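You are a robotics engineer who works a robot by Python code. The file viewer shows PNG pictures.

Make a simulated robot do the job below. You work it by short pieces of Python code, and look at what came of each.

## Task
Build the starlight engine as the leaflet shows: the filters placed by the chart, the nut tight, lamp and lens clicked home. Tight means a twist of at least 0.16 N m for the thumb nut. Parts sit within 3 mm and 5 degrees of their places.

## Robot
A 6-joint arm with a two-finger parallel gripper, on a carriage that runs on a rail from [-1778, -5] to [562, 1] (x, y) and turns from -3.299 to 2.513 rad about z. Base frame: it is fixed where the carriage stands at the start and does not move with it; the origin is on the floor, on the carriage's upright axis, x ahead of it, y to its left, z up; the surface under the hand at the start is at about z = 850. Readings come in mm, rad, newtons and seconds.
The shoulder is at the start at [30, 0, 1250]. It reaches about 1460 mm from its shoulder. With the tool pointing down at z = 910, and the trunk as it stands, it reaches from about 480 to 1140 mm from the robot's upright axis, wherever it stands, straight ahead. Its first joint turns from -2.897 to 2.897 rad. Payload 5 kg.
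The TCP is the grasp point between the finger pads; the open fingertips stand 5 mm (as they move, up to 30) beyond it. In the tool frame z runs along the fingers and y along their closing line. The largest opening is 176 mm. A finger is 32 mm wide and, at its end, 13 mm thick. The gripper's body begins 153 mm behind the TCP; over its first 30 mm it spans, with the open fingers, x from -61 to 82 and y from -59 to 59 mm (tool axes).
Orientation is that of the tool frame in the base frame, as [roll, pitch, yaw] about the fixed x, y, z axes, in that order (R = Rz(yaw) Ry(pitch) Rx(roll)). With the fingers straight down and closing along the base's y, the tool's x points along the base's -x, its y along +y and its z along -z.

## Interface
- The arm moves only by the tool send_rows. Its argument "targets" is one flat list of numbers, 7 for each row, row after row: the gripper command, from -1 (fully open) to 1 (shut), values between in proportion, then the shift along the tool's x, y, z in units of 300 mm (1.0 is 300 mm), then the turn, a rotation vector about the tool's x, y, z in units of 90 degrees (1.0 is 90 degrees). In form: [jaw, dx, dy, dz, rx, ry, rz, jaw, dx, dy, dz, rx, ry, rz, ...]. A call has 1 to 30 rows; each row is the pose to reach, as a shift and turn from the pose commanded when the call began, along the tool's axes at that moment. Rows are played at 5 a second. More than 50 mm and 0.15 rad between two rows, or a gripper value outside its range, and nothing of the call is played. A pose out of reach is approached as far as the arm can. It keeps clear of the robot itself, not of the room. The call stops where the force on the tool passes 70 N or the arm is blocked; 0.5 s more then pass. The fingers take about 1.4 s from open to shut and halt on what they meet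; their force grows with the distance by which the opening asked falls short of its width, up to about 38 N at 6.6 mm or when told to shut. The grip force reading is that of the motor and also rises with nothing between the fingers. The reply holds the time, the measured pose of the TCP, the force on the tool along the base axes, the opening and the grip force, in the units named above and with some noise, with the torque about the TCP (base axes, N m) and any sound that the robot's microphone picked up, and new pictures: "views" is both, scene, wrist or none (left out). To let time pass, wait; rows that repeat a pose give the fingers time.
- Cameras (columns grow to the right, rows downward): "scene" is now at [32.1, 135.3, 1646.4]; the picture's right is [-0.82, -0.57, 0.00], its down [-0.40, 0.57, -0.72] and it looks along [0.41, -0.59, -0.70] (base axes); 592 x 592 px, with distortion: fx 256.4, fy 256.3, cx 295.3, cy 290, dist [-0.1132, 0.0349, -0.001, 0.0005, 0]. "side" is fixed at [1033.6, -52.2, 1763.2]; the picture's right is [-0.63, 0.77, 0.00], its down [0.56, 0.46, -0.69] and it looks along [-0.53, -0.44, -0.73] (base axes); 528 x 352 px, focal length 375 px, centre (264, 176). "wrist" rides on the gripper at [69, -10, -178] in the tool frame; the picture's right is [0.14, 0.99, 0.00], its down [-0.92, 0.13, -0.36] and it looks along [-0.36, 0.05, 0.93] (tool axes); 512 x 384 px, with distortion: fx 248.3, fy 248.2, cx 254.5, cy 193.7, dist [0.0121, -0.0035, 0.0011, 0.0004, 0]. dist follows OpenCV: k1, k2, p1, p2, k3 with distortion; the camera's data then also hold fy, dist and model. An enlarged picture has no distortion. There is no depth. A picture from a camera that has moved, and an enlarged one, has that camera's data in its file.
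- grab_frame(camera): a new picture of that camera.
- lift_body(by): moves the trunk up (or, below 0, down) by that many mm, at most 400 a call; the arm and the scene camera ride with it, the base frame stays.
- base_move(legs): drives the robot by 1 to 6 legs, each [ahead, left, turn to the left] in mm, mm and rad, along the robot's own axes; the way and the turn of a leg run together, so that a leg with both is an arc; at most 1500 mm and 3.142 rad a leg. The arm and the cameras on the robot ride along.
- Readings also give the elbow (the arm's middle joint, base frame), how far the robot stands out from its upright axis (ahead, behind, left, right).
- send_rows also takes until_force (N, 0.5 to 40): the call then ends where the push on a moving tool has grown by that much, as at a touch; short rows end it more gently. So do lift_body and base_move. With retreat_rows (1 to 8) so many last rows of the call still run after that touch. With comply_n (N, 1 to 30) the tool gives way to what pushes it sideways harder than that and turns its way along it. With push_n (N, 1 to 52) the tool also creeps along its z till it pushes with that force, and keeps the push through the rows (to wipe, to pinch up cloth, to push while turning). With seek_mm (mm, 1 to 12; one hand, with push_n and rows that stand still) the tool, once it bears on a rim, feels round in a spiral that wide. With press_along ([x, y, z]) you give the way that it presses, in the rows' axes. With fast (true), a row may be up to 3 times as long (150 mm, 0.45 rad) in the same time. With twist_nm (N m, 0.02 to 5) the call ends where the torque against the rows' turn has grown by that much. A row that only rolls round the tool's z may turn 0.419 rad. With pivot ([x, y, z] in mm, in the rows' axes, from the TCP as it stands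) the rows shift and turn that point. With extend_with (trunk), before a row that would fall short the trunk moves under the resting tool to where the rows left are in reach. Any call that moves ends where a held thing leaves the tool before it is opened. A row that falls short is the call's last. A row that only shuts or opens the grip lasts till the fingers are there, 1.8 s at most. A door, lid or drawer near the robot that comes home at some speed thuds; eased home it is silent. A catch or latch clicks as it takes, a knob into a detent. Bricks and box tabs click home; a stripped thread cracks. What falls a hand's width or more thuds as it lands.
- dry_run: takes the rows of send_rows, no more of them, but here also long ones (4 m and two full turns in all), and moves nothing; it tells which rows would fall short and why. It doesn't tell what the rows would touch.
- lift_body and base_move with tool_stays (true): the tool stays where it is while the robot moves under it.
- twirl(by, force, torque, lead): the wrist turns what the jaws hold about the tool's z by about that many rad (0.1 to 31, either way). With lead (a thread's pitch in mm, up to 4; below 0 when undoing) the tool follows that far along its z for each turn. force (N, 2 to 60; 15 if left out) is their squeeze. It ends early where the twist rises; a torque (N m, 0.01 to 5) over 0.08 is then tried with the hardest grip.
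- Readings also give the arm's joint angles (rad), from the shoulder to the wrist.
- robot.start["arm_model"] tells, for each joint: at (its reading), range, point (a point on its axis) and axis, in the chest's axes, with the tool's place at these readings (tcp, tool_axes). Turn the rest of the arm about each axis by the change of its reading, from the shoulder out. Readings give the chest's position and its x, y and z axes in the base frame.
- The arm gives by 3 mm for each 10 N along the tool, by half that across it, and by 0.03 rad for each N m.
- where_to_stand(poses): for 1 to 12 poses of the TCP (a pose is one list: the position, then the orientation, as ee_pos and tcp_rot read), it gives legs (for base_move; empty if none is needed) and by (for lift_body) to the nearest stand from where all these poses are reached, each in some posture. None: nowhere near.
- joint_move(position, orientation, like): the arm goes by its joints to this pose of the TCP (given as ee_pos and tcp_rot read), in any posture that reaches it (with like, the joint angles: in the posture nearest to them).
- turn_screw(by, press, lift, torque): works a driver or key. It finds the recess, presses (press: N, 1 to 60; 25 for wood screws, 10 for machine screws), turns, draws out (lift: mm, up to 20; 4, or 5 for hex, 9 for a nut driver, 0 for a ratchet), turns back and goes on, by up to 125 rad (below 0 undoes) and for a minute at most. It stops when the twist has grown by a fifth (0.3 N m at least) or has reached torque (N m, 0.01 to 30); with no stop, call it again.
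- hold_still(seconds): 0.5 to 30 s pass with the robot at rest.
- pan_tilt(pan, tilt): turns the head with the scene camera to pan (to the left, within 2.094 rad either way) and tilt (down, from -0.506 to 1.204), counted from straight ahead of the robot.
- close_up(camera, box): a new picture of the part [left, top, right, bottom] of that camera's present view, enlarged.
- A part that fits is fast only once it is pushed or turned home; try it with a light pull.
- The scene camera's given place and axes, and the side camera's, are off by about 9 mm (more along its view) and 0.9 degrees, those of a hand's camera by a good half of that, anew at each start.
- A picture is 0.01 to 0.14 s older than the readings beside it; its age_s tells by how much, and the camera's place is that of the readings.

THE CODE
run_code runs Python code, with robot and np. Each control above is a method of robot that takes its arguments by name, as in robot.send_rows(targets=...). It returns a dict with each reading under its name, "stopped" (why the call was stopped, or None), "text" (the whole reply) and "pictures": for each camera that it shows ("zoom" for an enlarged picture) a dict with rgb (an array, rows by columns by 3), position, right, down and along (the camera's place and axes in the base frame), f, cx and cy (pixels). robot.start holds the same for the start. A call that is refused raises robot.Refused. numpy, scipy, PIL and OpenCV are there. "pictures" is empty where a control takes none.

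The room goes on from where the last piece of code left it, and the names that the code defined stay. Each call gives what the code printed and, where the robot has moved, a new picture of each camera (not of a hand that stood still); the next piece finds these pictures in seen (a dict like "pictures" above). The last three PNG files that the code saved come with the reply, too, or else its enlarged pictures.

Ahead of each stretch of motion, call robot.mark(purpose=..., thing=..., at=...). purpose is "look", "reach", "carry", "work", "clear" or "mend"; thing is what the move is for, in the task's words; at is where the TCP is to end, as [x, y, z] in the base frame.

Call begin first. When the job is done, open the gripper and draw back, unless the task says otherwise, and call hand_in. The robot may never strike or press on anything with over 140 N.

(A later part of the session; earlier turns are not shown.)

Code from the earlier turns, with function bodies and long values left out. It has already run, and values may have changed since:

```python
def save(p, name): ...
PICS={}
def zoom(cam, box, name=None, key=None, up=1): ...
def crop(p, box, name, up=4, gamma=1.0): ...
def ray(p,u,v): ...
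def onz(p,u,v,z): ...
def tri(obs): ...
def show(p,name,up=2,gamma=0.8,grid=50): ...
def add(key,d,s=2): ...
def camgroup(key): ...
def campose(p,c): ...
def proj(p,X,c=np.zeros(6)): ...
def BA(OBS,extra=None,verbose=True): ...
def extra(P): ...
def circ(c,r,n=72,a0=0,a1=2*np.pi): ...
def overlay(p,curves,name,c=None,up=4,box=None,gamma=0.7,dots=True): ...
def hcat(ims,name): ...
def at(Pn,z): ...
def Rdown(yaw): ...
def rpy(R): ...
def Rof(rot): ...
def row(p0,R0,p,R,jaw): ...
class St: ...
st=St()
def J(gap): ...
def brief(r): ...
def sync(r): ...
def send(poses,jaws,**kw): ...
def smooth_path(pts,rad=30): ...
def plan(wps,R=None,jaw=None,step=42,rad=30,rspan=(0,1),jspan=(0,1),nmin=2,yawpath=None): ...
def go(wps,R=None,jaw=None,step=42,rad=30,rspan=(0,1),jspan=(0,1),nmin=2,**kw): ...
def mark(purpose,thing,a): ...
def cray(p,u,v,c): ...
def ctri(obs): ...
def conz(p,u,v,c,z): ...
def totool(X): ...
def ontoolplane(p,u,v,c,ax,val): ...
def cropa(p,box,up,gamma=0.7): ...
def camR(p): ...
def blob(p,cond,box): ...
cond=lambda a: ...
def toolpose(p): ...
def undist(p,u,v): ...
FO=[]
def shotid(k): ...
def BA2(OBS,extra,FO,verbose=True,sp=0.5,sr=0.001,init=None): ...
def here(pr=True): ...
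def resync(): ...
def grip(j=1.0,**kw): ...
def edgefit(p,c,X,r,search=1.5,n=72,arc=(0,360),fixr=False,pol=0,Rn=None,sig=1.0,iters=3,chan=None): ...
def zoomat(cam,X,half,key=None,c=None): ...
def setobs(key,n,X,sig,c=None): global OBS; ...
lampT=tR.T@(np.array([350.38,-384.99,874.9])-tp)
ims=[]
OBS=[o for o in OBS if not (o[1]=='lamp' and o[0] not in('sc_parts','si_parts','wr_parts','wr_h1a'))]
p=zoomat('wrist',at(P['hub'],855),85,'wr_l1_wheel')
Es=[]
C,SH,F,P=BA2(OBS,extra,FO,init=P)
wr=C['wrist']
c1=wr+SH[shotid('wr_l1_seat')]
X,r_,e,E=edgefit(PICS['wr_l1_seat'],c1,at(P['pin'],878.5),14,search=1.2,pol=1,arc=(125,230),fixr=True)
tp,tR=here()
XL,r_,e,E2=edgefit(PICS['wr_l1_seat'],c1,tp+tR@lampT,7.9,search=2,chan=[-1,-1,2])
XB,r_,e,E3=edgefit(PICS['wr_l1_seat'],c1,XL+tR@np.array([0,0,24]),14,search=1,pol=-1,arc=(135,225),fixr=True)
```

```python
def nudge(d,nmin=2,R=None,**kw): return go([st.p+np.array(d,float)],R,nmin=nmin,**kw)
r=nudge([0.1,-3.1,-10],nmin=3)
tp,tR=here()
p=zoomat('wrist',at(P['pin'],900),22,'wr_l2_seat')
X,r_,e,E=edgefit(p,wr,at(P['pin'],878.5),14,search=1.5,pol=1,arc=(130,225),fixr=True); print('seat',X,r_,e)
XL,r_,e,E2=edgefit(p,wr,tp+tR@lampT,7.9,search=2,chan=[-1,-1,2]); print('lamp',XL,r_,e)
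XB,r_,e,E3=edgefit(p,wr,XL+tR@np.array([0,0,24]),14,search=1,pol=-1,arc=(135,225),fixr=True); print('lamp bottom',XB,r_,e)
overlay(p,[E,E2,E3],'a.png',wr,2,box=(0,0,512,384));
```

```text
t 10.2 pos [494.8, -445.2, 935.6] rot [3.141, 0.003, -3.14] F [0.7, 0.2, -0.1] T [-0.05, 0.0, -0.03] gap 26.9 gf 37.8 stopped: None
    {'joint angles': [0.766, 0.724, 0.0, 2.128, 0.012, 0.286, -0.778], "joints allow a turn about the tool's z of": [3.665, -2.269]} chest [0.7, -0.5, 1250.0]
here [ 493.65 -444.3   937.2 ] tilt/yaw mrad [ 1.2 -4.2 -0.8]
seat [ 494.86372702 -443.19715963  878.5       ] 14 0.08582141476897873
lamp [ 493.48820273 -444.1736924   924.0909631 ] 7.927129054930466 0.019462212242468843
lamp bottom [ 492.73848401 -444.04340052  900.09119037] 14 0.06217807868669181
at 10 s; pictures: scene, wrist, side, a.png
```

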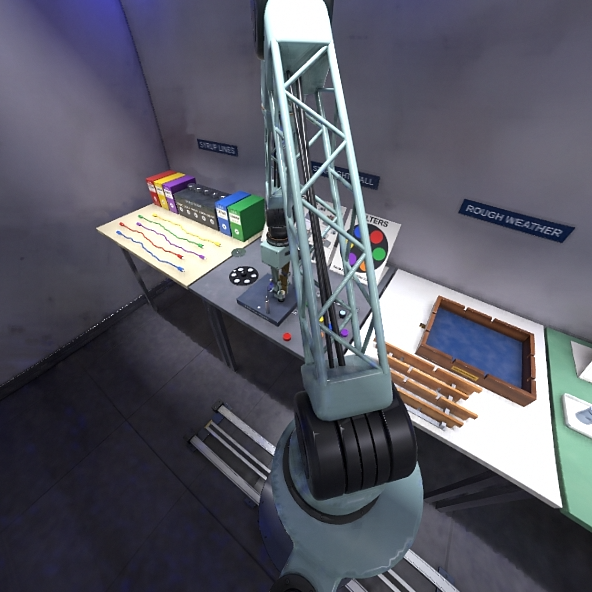

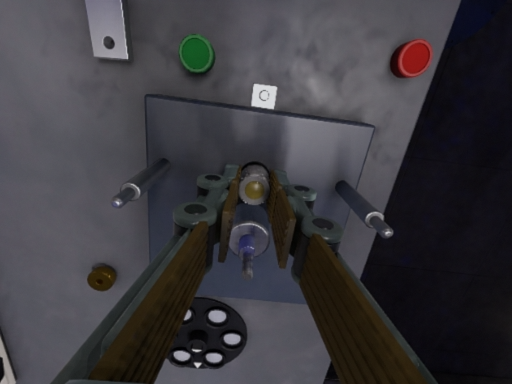

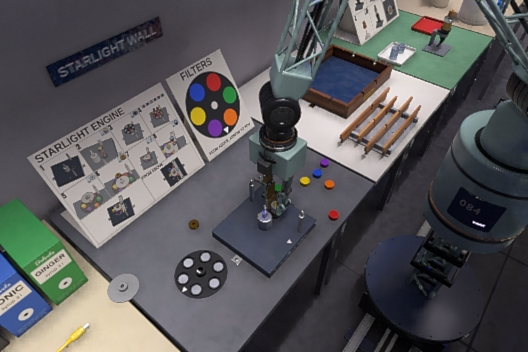

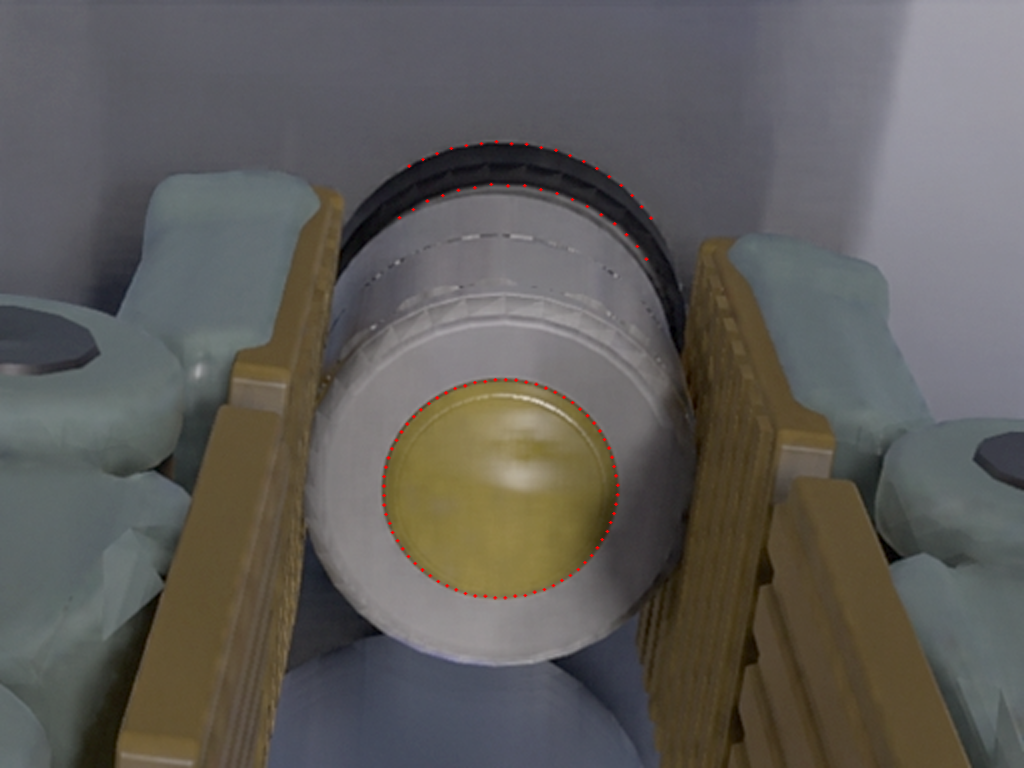

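```python
mark('work','lamp',at(P['pin'],923))
p0_,R0_=st.p.copy(),st.R.copy()
poses=[(p0_+np.array([0.6,0.5,-dz]),R0_) for dz in [3,6,9,12,15]]
r=send(poses,[1.0]*len(poses),until_force=8)
print(r['text'][:300])
tp,tR=here()
p=zoomat('wrist',at(P['pin'],900),22,'wr_l3_seat'); show(p,'a.png',2,0.7)
p=zoomat('scene',at(P['pin'],900),30,'sc_l3'); show(p,'b.png',1,0.7)
```

```text
t 11.4 pos [495.7, -443.9, 931.2] rot [3.139, 0.003, -3.14] F [1.5, 1.5, -1.3] T [0.02, -0.02, 0.01] gap 26.9 gf 37.3 stopped: stopped in row 4: the force on the tool changed by as much as was asked; the commanded pose now lies on the row's line, as far along as the tool got
    {'joint angles': [0.763, 0.733, 0.0, 2.126, 0.014, 0.283, -0.777], "joints allow a turn about the tool's z of": [3.665, -2.269], 'stopped in row 4': "the force on the tool changed by as much as was asked; the commanded pose now lies on the row's line, as far along as the tool got"} chest [0.6, -0.4, 1250.0]
clock: 11.4
ee_pos: [495.7, -443.9, 931.2]
tcp_rot: [3.139, 0.003, -3.14]
contact_force: [1.5, 1.5, -1.3]
torque: [0.02, -0.02, 0.01]
finger_gap: 26.9
gripper_force: 37.3
joint angles: [0.763, 0.733, 0.0, 2.126, 0.014, 0.283, -0.777]
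elbow: [369.1, -325.7, 1702.3]
joints allow a turn about the tool'
here [ 495.74 -442.94  931.04] tilt/yaw mrad [ 2.4 -3.1  1.4]
at 11 s; pictures: scene, wrist, side, a.png, b.png
```

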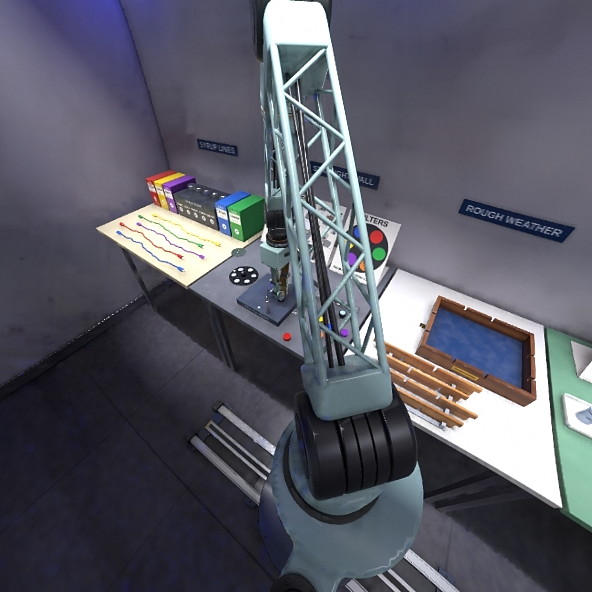

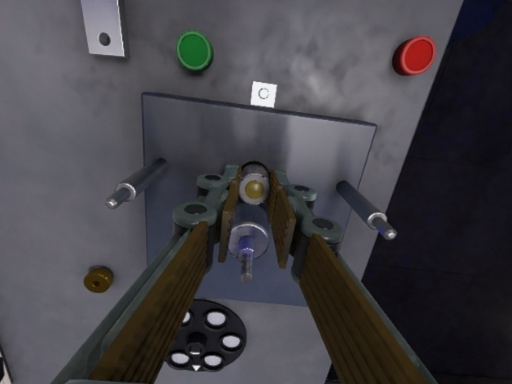

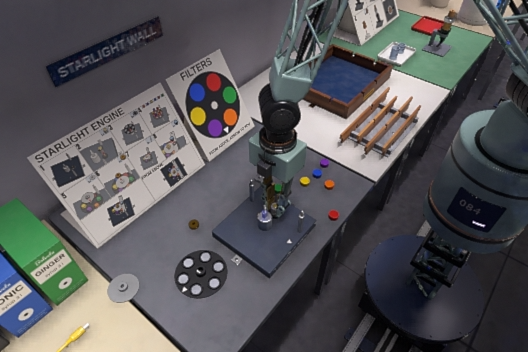

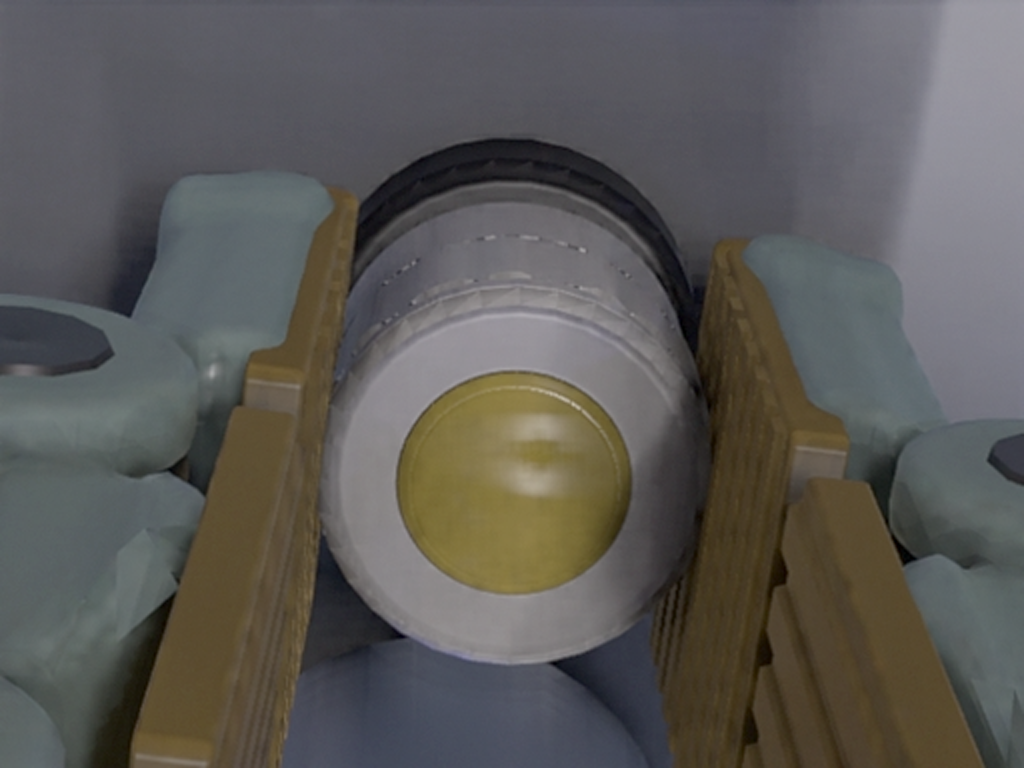

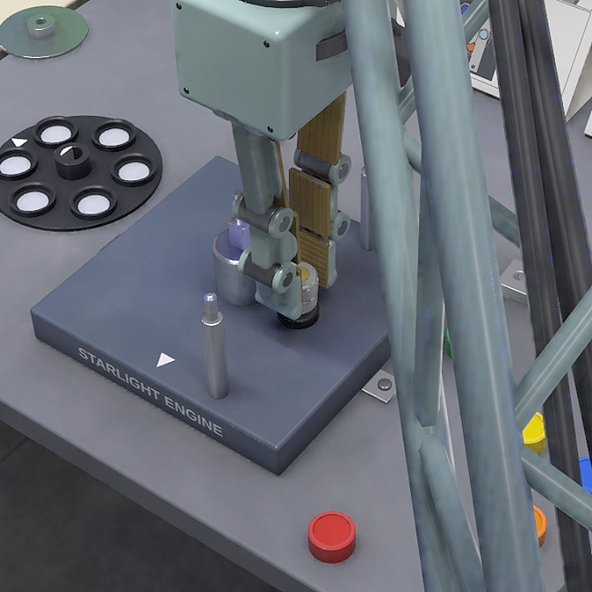

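```python
p=PICS['wr_l3_seat']
X,r_,e,E=edgefit(p,wr,at(P['pin'],878.5),14,search=1.5,pol=1,arc=(130,225),fixr=True); print('seat',X,r_,e)
XL,r_,e,E2=edgefit(p,wr,tp+tR@lampT,7.9,search=2,chan=[-1,-1,2]); print('lamp',XL,r_,e, tR.T@(XL-tp))
XB,r_,e,E3=edgefit(p,wr,XL+np.array([1.5,0,-24]),14,search=0.7,pol=-1,arc=(135,225),fixr=True); print('lamp bottom',XB,r_,e)
overlay(p,[E,E2,E3],'a.png',wr,2,box=(0,0,512,384));
p=zoomat('side',at(P['pin'],900),20,'si_l3'); crop(p,(184,96,344,256),'b.png',6,0.7)
crop(PICS['sc_l3'],(230,230,370,350),'c.png',7,0.7)
```

```text
seat [ 495.01088125 -442.75830054  878.5       ] 14 0.07733252231401858
lamp [ 495.07958451 -442.85547213  917.93029925] 7.984356446250816 0.031226465106730453 [ 0.7046043   0.05407175 13.10993399]
lamp bottom [ 496.07014224 -443.02809504  893.93029925] 14 0.057882781237841685
at 11 s; pictures: a.png, b.png, c.png
```

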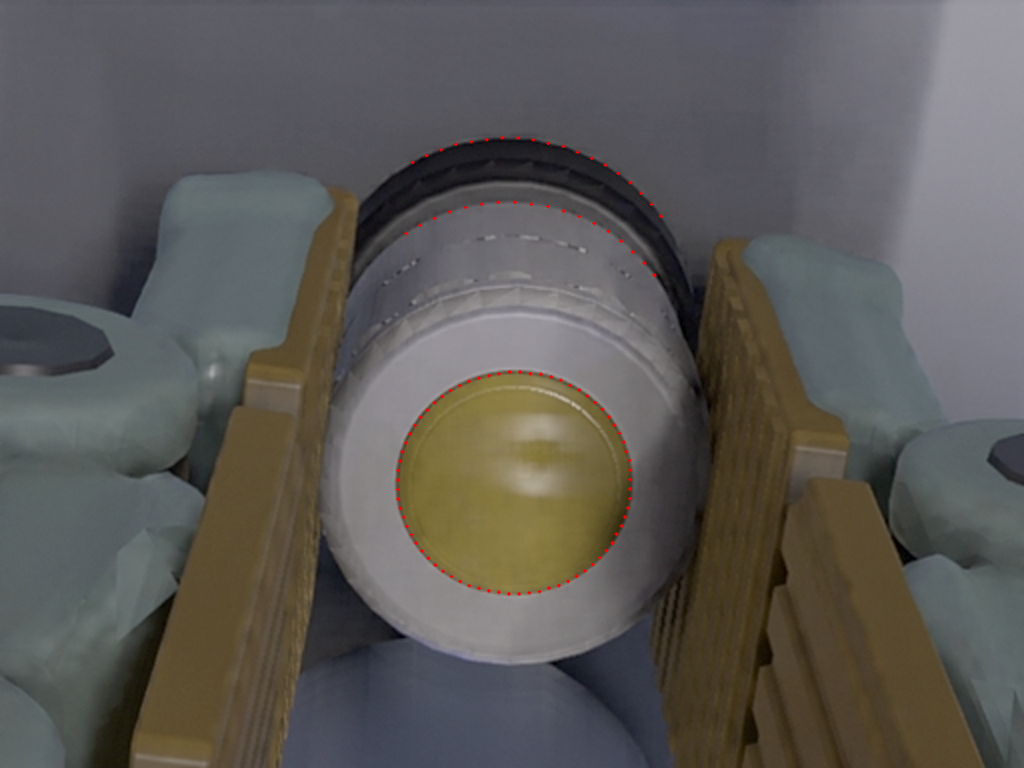

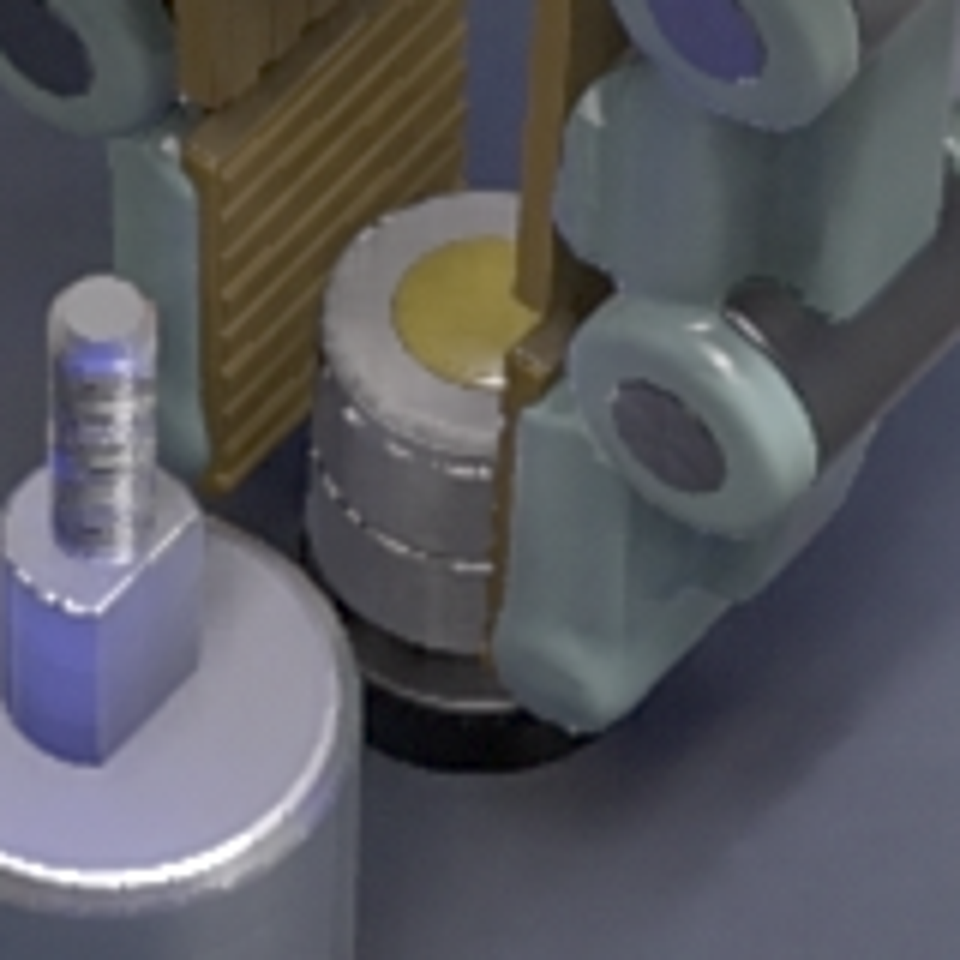

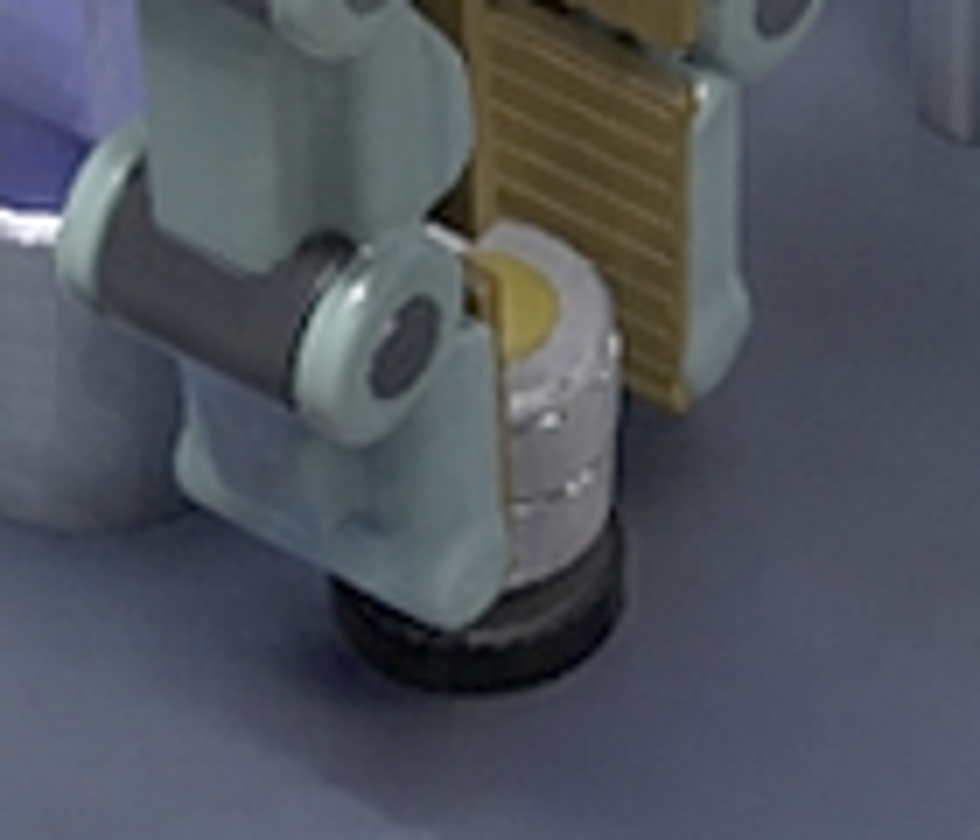

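```python
resync()
poses=[(st.p+np.array([0.4,0.2,0]),st.R)]*7
r=send(poses,[1.0]*len(poses),push_n=22)
print(r['text'])
tp,tR=here()
p=zoomat('wrist',at(P['pin'],900),22,'wr_l4_seat'); show(p,'a.png',2,0.7)
p=zoomat('side',at(P['pin'],900),20,'si_l4'); crop(p,(184,96,344,256),'b.png',6,0.7)
```

```text
t 12.9 pos [495.8, -443.6, 924.9] rot [-3.141, 0.008, -3.14] F [3.4, 4.3, 23.0] T [0.02, -0.05, 0.08] gap 26.9 gf 37.4 stopped: None
    {'mean force': [1.59, 4.24, 14.55], 'joint angles': [0.764, 0.744, 0.0, 2.126, 0.021, 0.269, -0.787], "joints allow a turn about the tool's z of": [3.665, -2.269], 'heard': 'snap'} chest [-0.3, 0.4, 1250.5]
clock: 12.9
ee_pos: [495.8, -443.6, 924.9]
tcp_rot: [-3.141, 0.008, -3.14]
contact_force: [3.4, 4.3, 23.0]
mean force: [1.59, 4.24, 14.55]
torque: [0.02, -0.05, 0.08]
finger_gap: 26.9
gripper_force: 37.4
joint angles: [0.764, 0.744, 0.0, 2.126, 0.021, 0.269, -0.787]
elbow: [370.1, -327.8, 1698.5]
joints allow a turn about the tool's z of: [3.665, -2.269]
trunk travel left (down, up): [-217.0, 133.0]
robot x, y, heading: [1.9, -2.0, -0.001]
stands out: [792.0, 2009.0, 336.0, 513.0]
chest position: [-0.3, 0.4, 1250.5]
chest axes: [[1.0, -0.0002, 0.0006], [0.0002, 1.0, -0.0006], [-0.0006, 0.0006, 1.0]]
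head pan, tilt: [-0.962, 0.771]
heard: snap
here [ 494.68 -441.82  925.58] tilt/yaw mrad [ 1.8 -5.2  3.2]
at 13 s; pictures: scene, wrist, side, a.png, b.png
```

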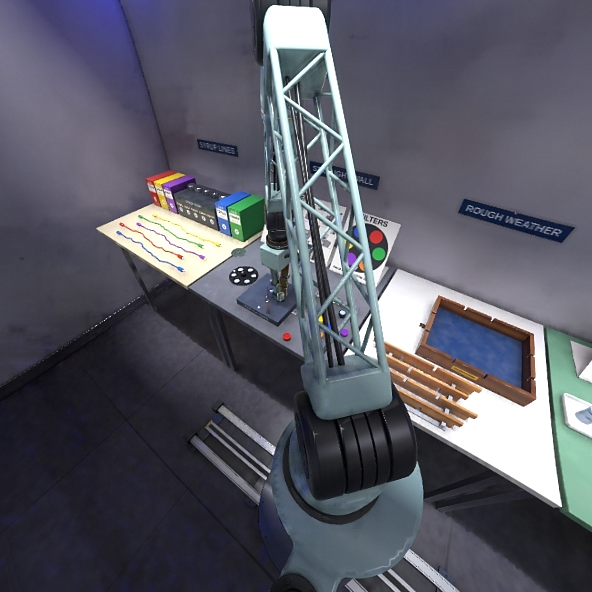

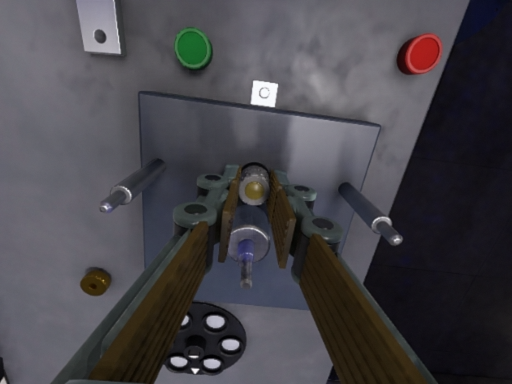

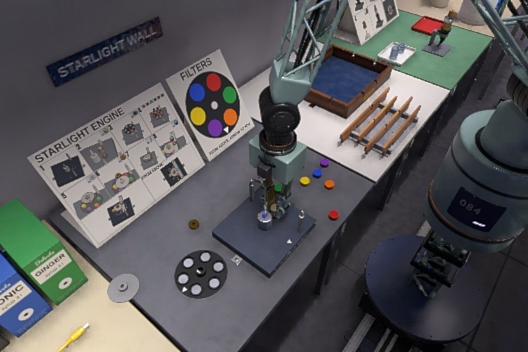

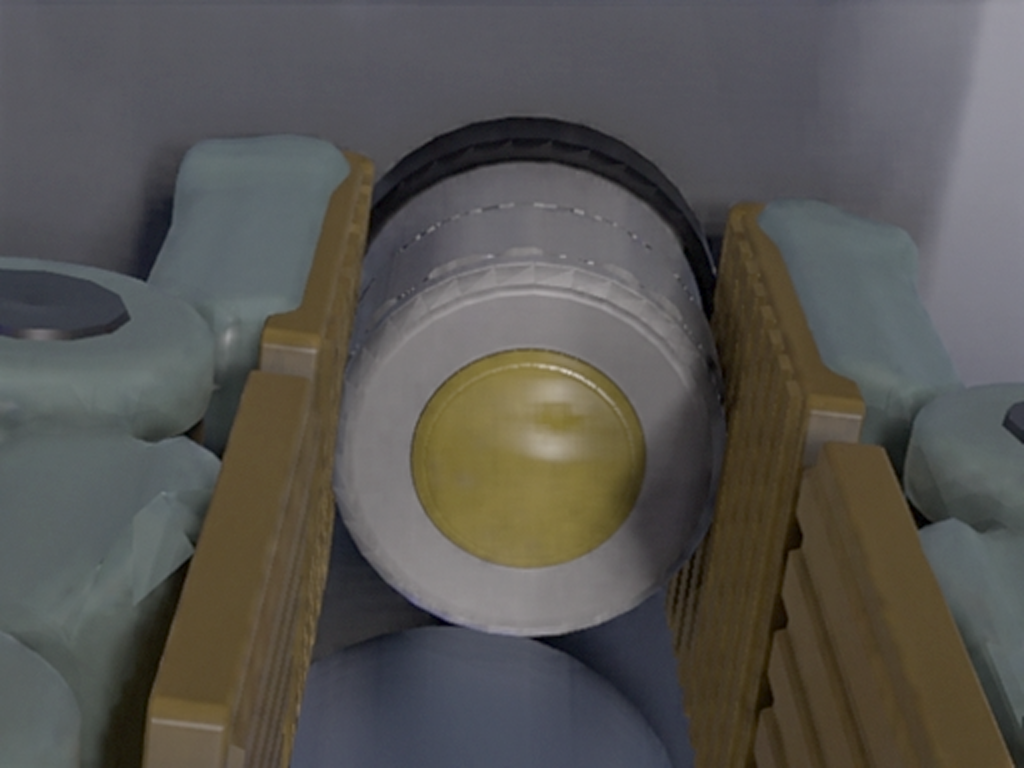

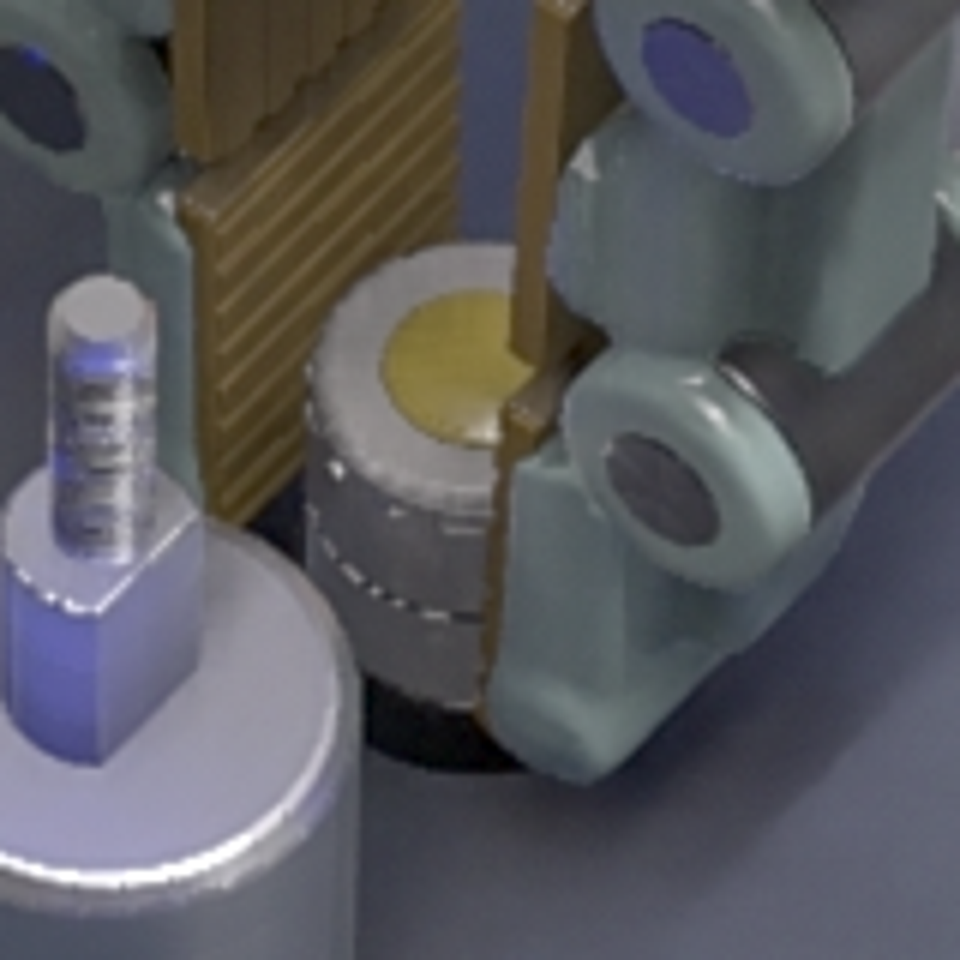

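```python
resync()
b=st.p.copy()
poses=[(b+np.array([0.3,0.4,dz]),st.R) for dz in [3,6,7.6,7.6,7.6]]
r=send(poses,[1.0]*len(poses))
tp,tR=here()
```

```text
t 14.0 pos [495.8, -443.5, 924.9] rot [3.14, 0.004, -3.138] F [2.5, 3.4, 0.1] T [0.23, -0.25, 0.05] gap 26.9 gf 37.9 stopped: None
    {'mean force': [2.39, 2.63, -0.54], 'joint angles': [0.763, 0.742, 0.0, 2.128, 0.01, 0.269, -0.777], "joints allow a turn about the tool's z of": [3.665, -2.269]} chest [-0.7, -0.6, 1250.3]
here [ 494.68 -441.74  925.66] tilt/yaw mrad [ 1.5 -3.5  3.5]
at 14 s; pictures: scene, wrist, side
```

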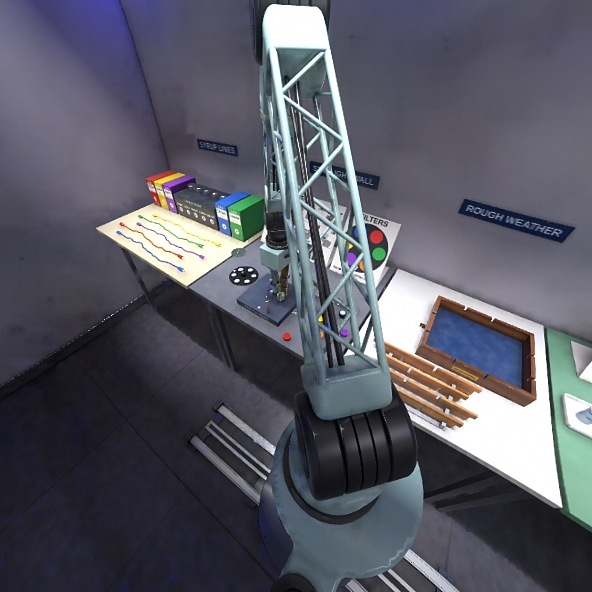

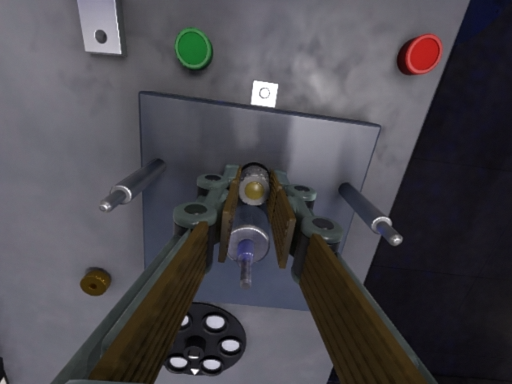

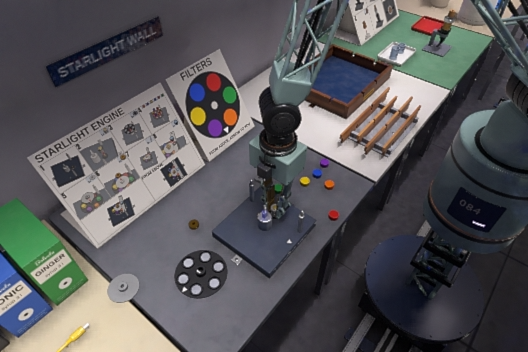

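```python
poses=[(st.p+np.array([0.2,0.2,1.3]),st.R)]*3
r=send(poses,[1.0]*len(poses))
tp,tR=here()
p=zoomat('wrist',at(P['pin'],900),22,'wr_l5_seat')
X,r_,e,E=edgefit(p,wr,at(P['pin'],878.5),14,search=1.5,pol=1,arc=(130,225),fixr=True); print('seat',X,r_,e)
XL,r_,e,E2=edgefit(p,wr,tp+tR@lampT,7.9,search=2,chan=[-1,-1,2]); print('lamp',XL,r_,e, tR.T@(XL-tp))
```

```text
t 14.7 pos [496.1, -443.4, 925.0] rot [-3.137, -0.004, -3.139] F [-0.9, 3.5, -6.1] T [0.06, 0.0, 0.01] gap 26.9 gf 37.6 stopped: None
    {'mean force': [0.13, 3.23, -5.57], 'joint angles': [0.759, 0.744, 0.0, 2.126, -0.017, 0.272, -0.744], "joints allow a turn about the tool's z of": [3.665, -2.269]} chest [-0.5, -0.4, 1250.4]
here [ 495.39 -442.69  924.62] tilt/yaw mrad [-3.5  5.   1.3]
seat [ 493.89075035 -442.6239725   878.5       ] 14 0.05885109442541632
lamp [ 495.45987397 -442.70838852  911.51055755] 7.932565444714593 0.019091007119067874 [-0.13144566  0.03012098 13.10981667]
at 15 s; pictures: scene, wrist, side, 155_zoom.png
```

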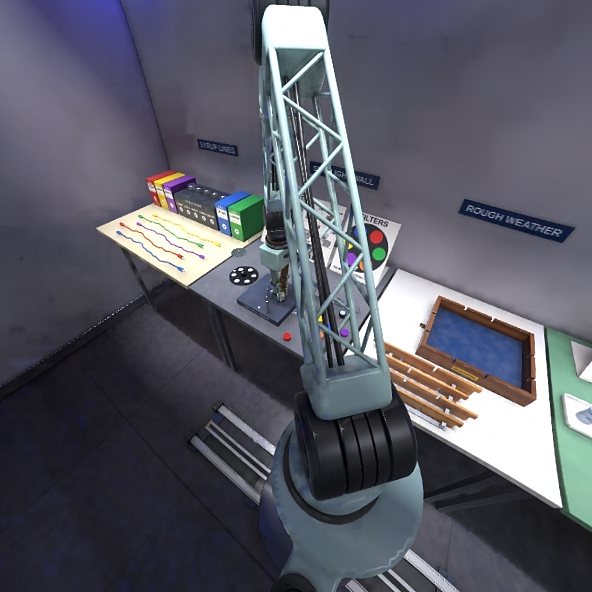

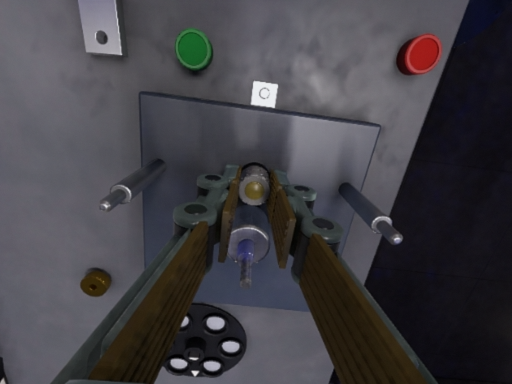

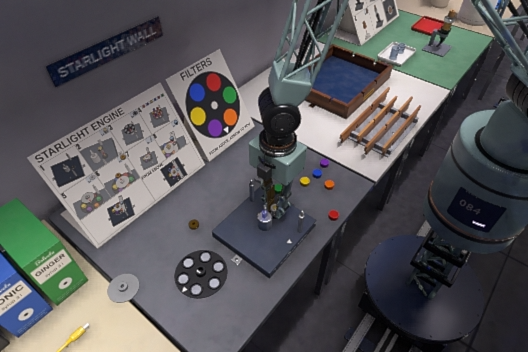

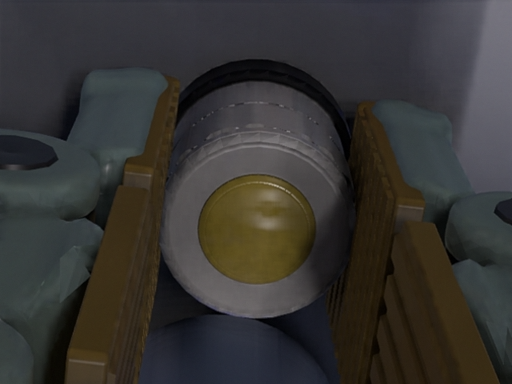

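```python
def release_go(gap,wps,R=None,jaw=None,**kw):
    st.jaw=J(gap); p0_,R0_=st.p.copy(),st.R.copy()
    pk={k:kw.pop(k) for k in ['step','rad','rspan','jspan','nmin'] if k in kw}
    poses,jaws=plan(wps,R,jaw,**pk)
    poses=[(p0_,R0_)]+poses; jaws=[J(gap)]+jaws
    if len(poses)>30:
        r=send(poses[:30],jaws[:30],**kw); poses,jaws=poses[30:],jaws[30:]
        if r['stopped']: return r
    return send(poses,jaws,**kw)
resync(); st.p=st.p+np.array([0,0,1.6]); st.R=Rdown(0)
mark('clear','lamp',[495,-443,1015])
r=release_go(42,[[495,-443,1000]],step=30)
mark('reach','filter wheel',at(P['hub'],891))
r=go([[500,-444,1020],at(P['hub'],1020),at(P['hub'],935)],Rdown(np.radians(-60)),J(42),rad=60,rspan=(0.1,0.95))
tp,tR=here()
p=zoomat('wrist',at(P['hub'],860),80,'wr_w1'); show(p,'a.png',2,0.6)
```

```text
t 17.0 pos [494.9, -443.3, 1000.8] rot [-3.133, 0.002, -3.139] F [-0.1, -0.1, 1.0] T [0.02, -0.01, -0.03] gap 42.0 gf 0.0 stopped: None
    {'joint angles': [0.761, 0.627, 0.0, 2.119, -0.012, 0.389, -0.752], "joints allow a turn about the tool's z of": [3.665, -2.269]} chest [-0.7, -0.5, 1250.4]
t 19.7 pos [754.6, -490.4, 933.9] rot [-3.14, -0.001, 2.101] F [0.1, -0.1, -1.4] T [0.03, -0.01, -0.01] gap 42.0 gf 0.1 stopped: None
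    {'joint angles': [0.593, 0.922, 0.0, 1.543, 0.0, 0.677, 0.449], "joints allow a turn about the tool's z of": [2.443, -3.316]} chest [-0.6, -0.7, 1250.4]
here [ 752.5  -488.18  936.83] tilt/yaw mrad [-9.0000e-01 -2.0000e-01 -1.0425e+03]
at 20 s; pictures: scene, wrist, side, a.png
```

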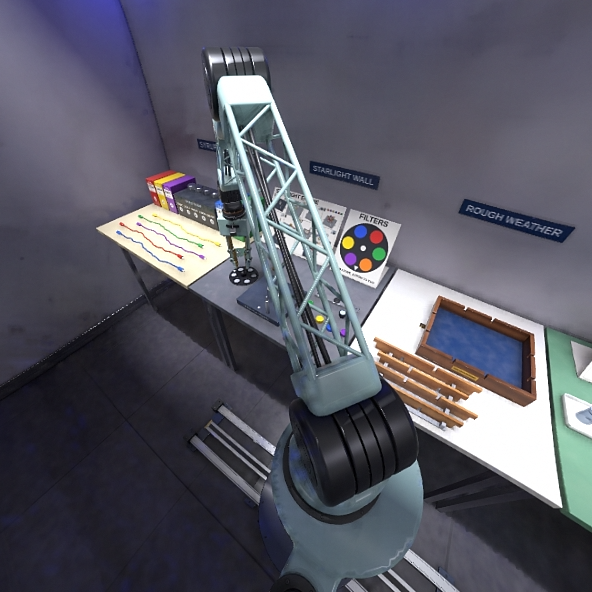

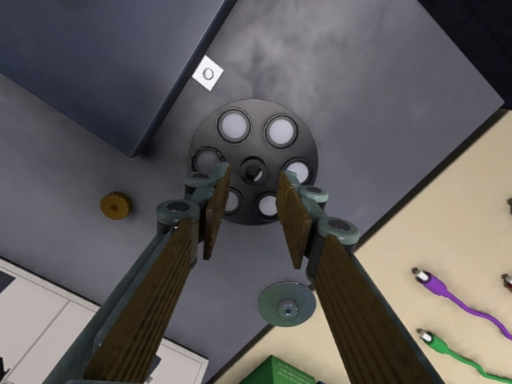

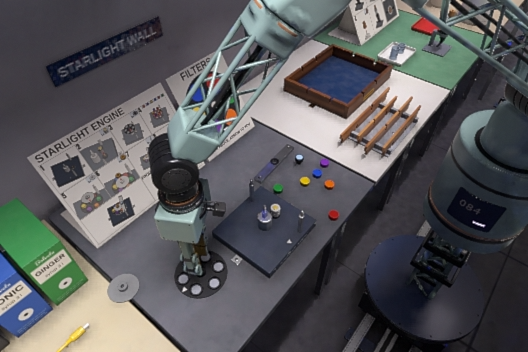

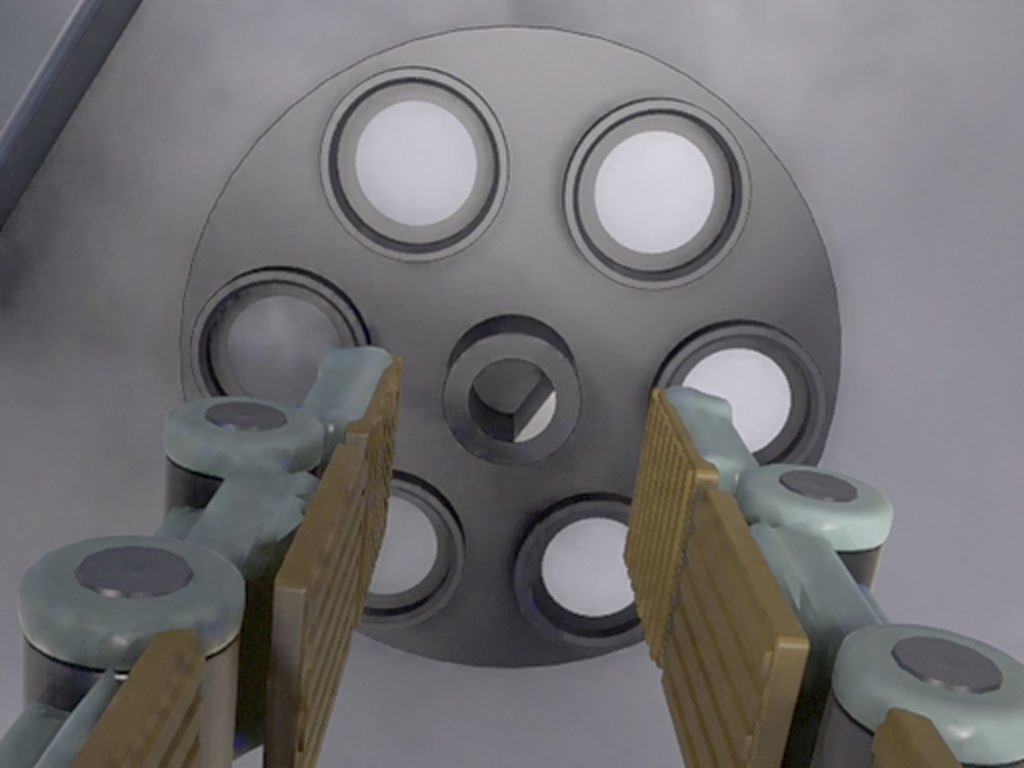

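```python
p=PICS['wr_w1']; Es=[]
for n,arc in [('w4',(0,360)),('w5',(0,360)),('w1',(-10,200)),('w6',(10,220))]:
    X,r_,e,E=edgefit(p,wr,P[n],12,search=2.5,pol=-1,arc=arc); print(n,np.round(X-P[n],2),round(r_,2),round(e,3)); Es.append(E); setobs('wr_w1',n,X,0.6)
X,r_,e,E=edgefit(p,wr,at(P['hub'],853.7),70,search=2.5,arc=[(30,210),(-80,-40)]); print('disc',np.round(X,2),r_,e); Es.append(E)
a=overlay(p,Es,None,wr,2,box=(70,0,440,350))
p=zoomat('wrist',P['hub'],16,'wr_w1_hub')
X,r_,e,E=edgefit(p,wr,P['hub'],8,search=2,pol=1,arc=(70,290)); print('hole',np.round(X,2),r_,e)
X2,r2,e,E2=edgefit(p,wr,X,13,search=1); print('hub',np.round(X2,2),r2,e); setobs('wr_w1_hub','hub',X2,1.5)
hcat([a,overlay(p,[E,E2],None,wr,2,box=(96,32,416,352))],'a.png')
p=zoomat('wrist',P['nut'],22,'wr_w1_nut'); a=overlay(p,[circ(P['nut'],4,20),circ(P['nut'],14,40),circ(at(P['nut'],851),14,40)],None,wr,2,box=(76,12,436,372))
p=zoomat('wrist',P['cover'],38,'wr_w1_cover'); hcat([a,overlay(p,[circ(P['cover'],4.5,20),circ(P['cover'],12,40),circ(at(P['cover'],853),40,60)],None,wr,2,box=(26,12,486,372))],'b.png')
```

```text
w4 [-0.3  -0.38  0.  ] 12.0 0.055
w5 [-0.05 -0.36  0.  ] 12.02 0.056
w1 [-0.02 -0.78  0.  ] 11.91 0.099
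w6 [ 0.12 -0.46  0.  ] 12.09 0.06
disc [ 752.56 -489.44  853.7 ] 70.17839318848894 0.1264386444592999
hole [ 752.58 -489.46  870.53] 8.80945228042992 0.03397699759803611
hub [ 752.57 -489.59  870.53] 13.808457527931049 0.07179531571627946
at 20 s; pictures: a.png, b.png
```

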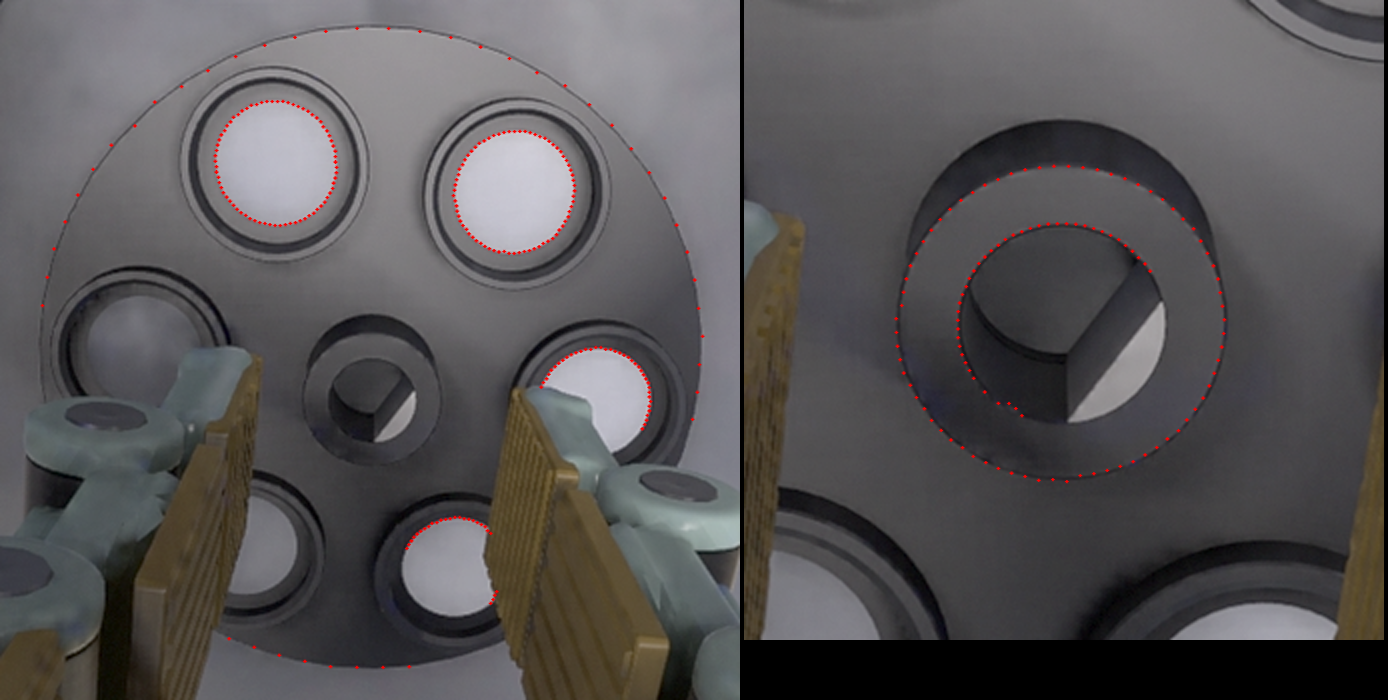

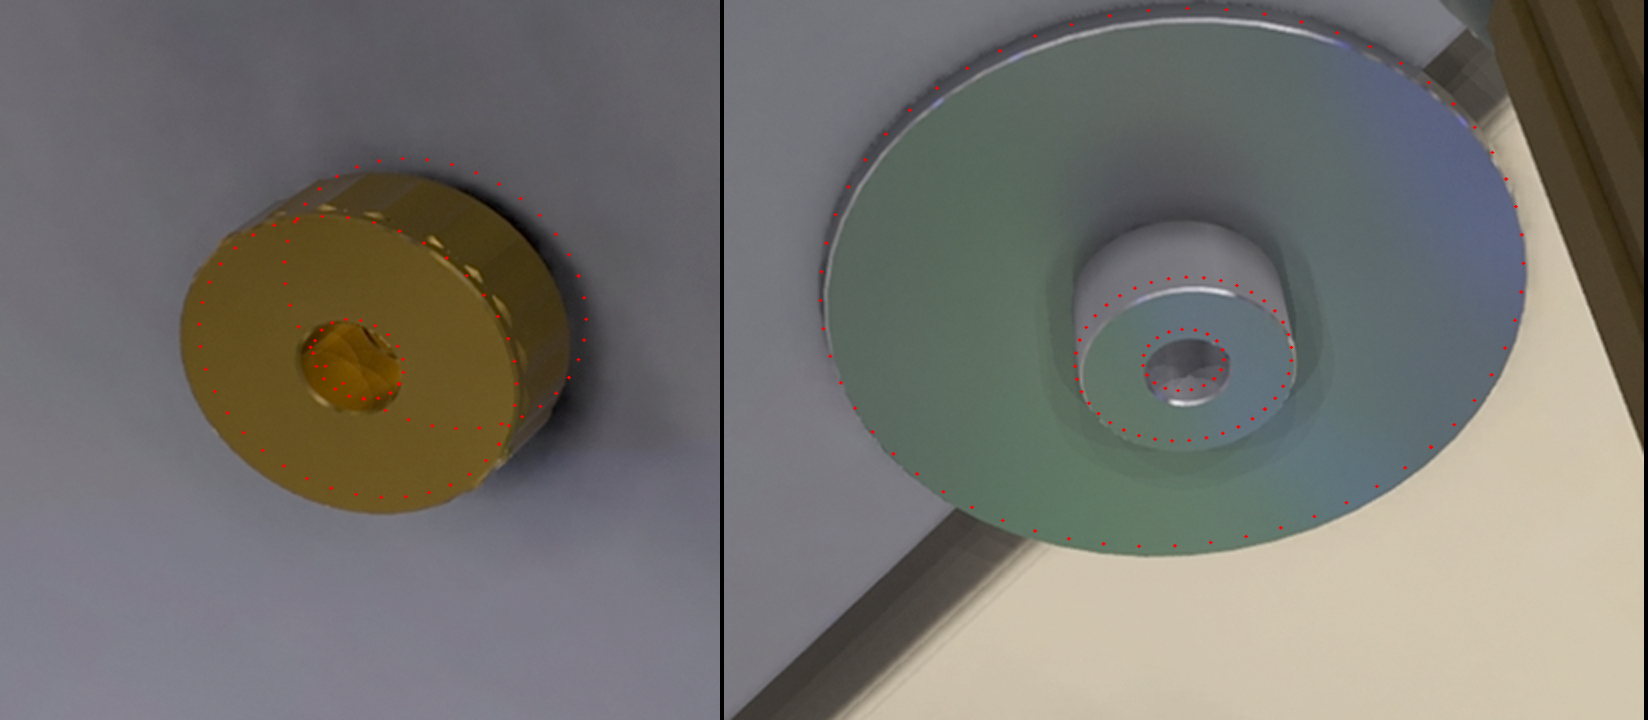

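```python
OBS+=[('wr_w1_nut','nut',251,195,1.5),('wr_w1_cover','cover',257.5,197.5,1.5)]
C,SH,F,P=BA2(OBS,extra,FO,init=P,sp=0.6,sr=0.0015,verbose=False)
sc=C['scene']; si=C['side']; wr=C['wrist']; print(np.round(wr[:3],2),np.round(np.degrees(wr[3:]),2),SH[shotid('wr_w1')])
print({n:np.round(P[n],1).tolist() for n in ['hub','nut','cover','shaft','postA','postB','pin','w4','orange']})
Wc=np.mean([P['w%d'%i] for i in range(1,7)],0)
angs=[(np.degrees(np.arctan2(*(P['w%d'%i]-Wc)[1::-1]))-a+180)%360-180 for i,a in zip(range(1,7),[-30,-90,-150,150,90,30])]
print(Wc,np.round(angs,2),np.mean(angs))
d=P['postB']-P['postA']; base_yaw=np.degrees(np.arctan2(d[1],d[0])); print('base',base_yaw)
hub=np.array([752.57,-489.5,870.5])
mark('reach','filter wheel',at(hub,891))
dz=891-tp[2]
r=go([st.p+np.array([hub[0]-tp[0],hub[1]-tp[1],dz])],None,J(38),step=18)
tp,tR=here()
r=grip(1.0)
tp,tR=here()
p=zoomat('wrist',at(P['hub'],860),78,'wr_w2'); show(p,'a.png',2,0.6)
p=zoomat('side',at(P['hub'],880),50,'si_w2'); crop(p,(134,56,394,296),'b.png',4,0.6)
```

```text
[-1.5  -2.77  0.7 ] [-0.4   0.47  0.62] [ 1.59869740e-01 -1.18854161e-01  2.99585730e-01  3.77603591e-04
  1.95805855e-04  4.64736816e-04]
{'hub': [752.5, -489.2, 870.9], 'nut': [658.6, -613.1, 865.9], 'cover': [907.5, -614.2, 864.1], 'shaft': [542.1, -442.9, 968.9], 'postA': [494.6, -530.9, 970.3], 'postB': [494.0, -355.1, 970.4], 'pin': [494.1, -443.0, 897.3], 'w4': [710.7, -465.8, 855.2], 'orange': [279.7, -390.9, 866.5]}
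[ 752.66890397 -489.06785112  855.20421359] [0.99 1.28 1.22 0.99 1.13 1.11] 1.1197403998899016
base 90.18360234747277
t 20.8 pos [752.4, -490.3, 888.5] rot [-3.142, 0.005, 2.1] F [0.4, 0.4, 0.8] T [0.02, 0.05, -0.06] gap 39.2 gf 0.1 stopped: None
    {'joint angles': [0.595, 0.974, 0.0, 1.548, -0.005, 0.618, 0.452], "joints allow a turn about the tool's z of": [2.443, -3.316]} chest [-0.7, -0.3, 1250.4]
here [ 752.64 -488.97  889.53] tilt/yaw mrad [   -3.1    -2.4 -1044.2]
t 21.5 pos [752.3, -490.5, 888.5] rot [-3.142, 0.006, 2.1] F [0.2, -0.9, 0.1] T [0.03, 0.07, 0.04] gap 28.1 gf 37.5 stopped: None
    {'mean force': [0.11, 0.22, 0.15], 'joint angles': [0.595, 0.972, 0.0, 1.548, -0.005, 0.616, 0.452], "joints allow a turn about the tool's z of": [2.443, -3.316]} chest [-0.7, -0.5, 1250.4]
here [ 752.57 -489.16  889.56] tilt/yaw mrad [   -2.6    -3.1 -1044.4]
at 22 s; pictures: scene, wrist, side, a.png, b.png
```

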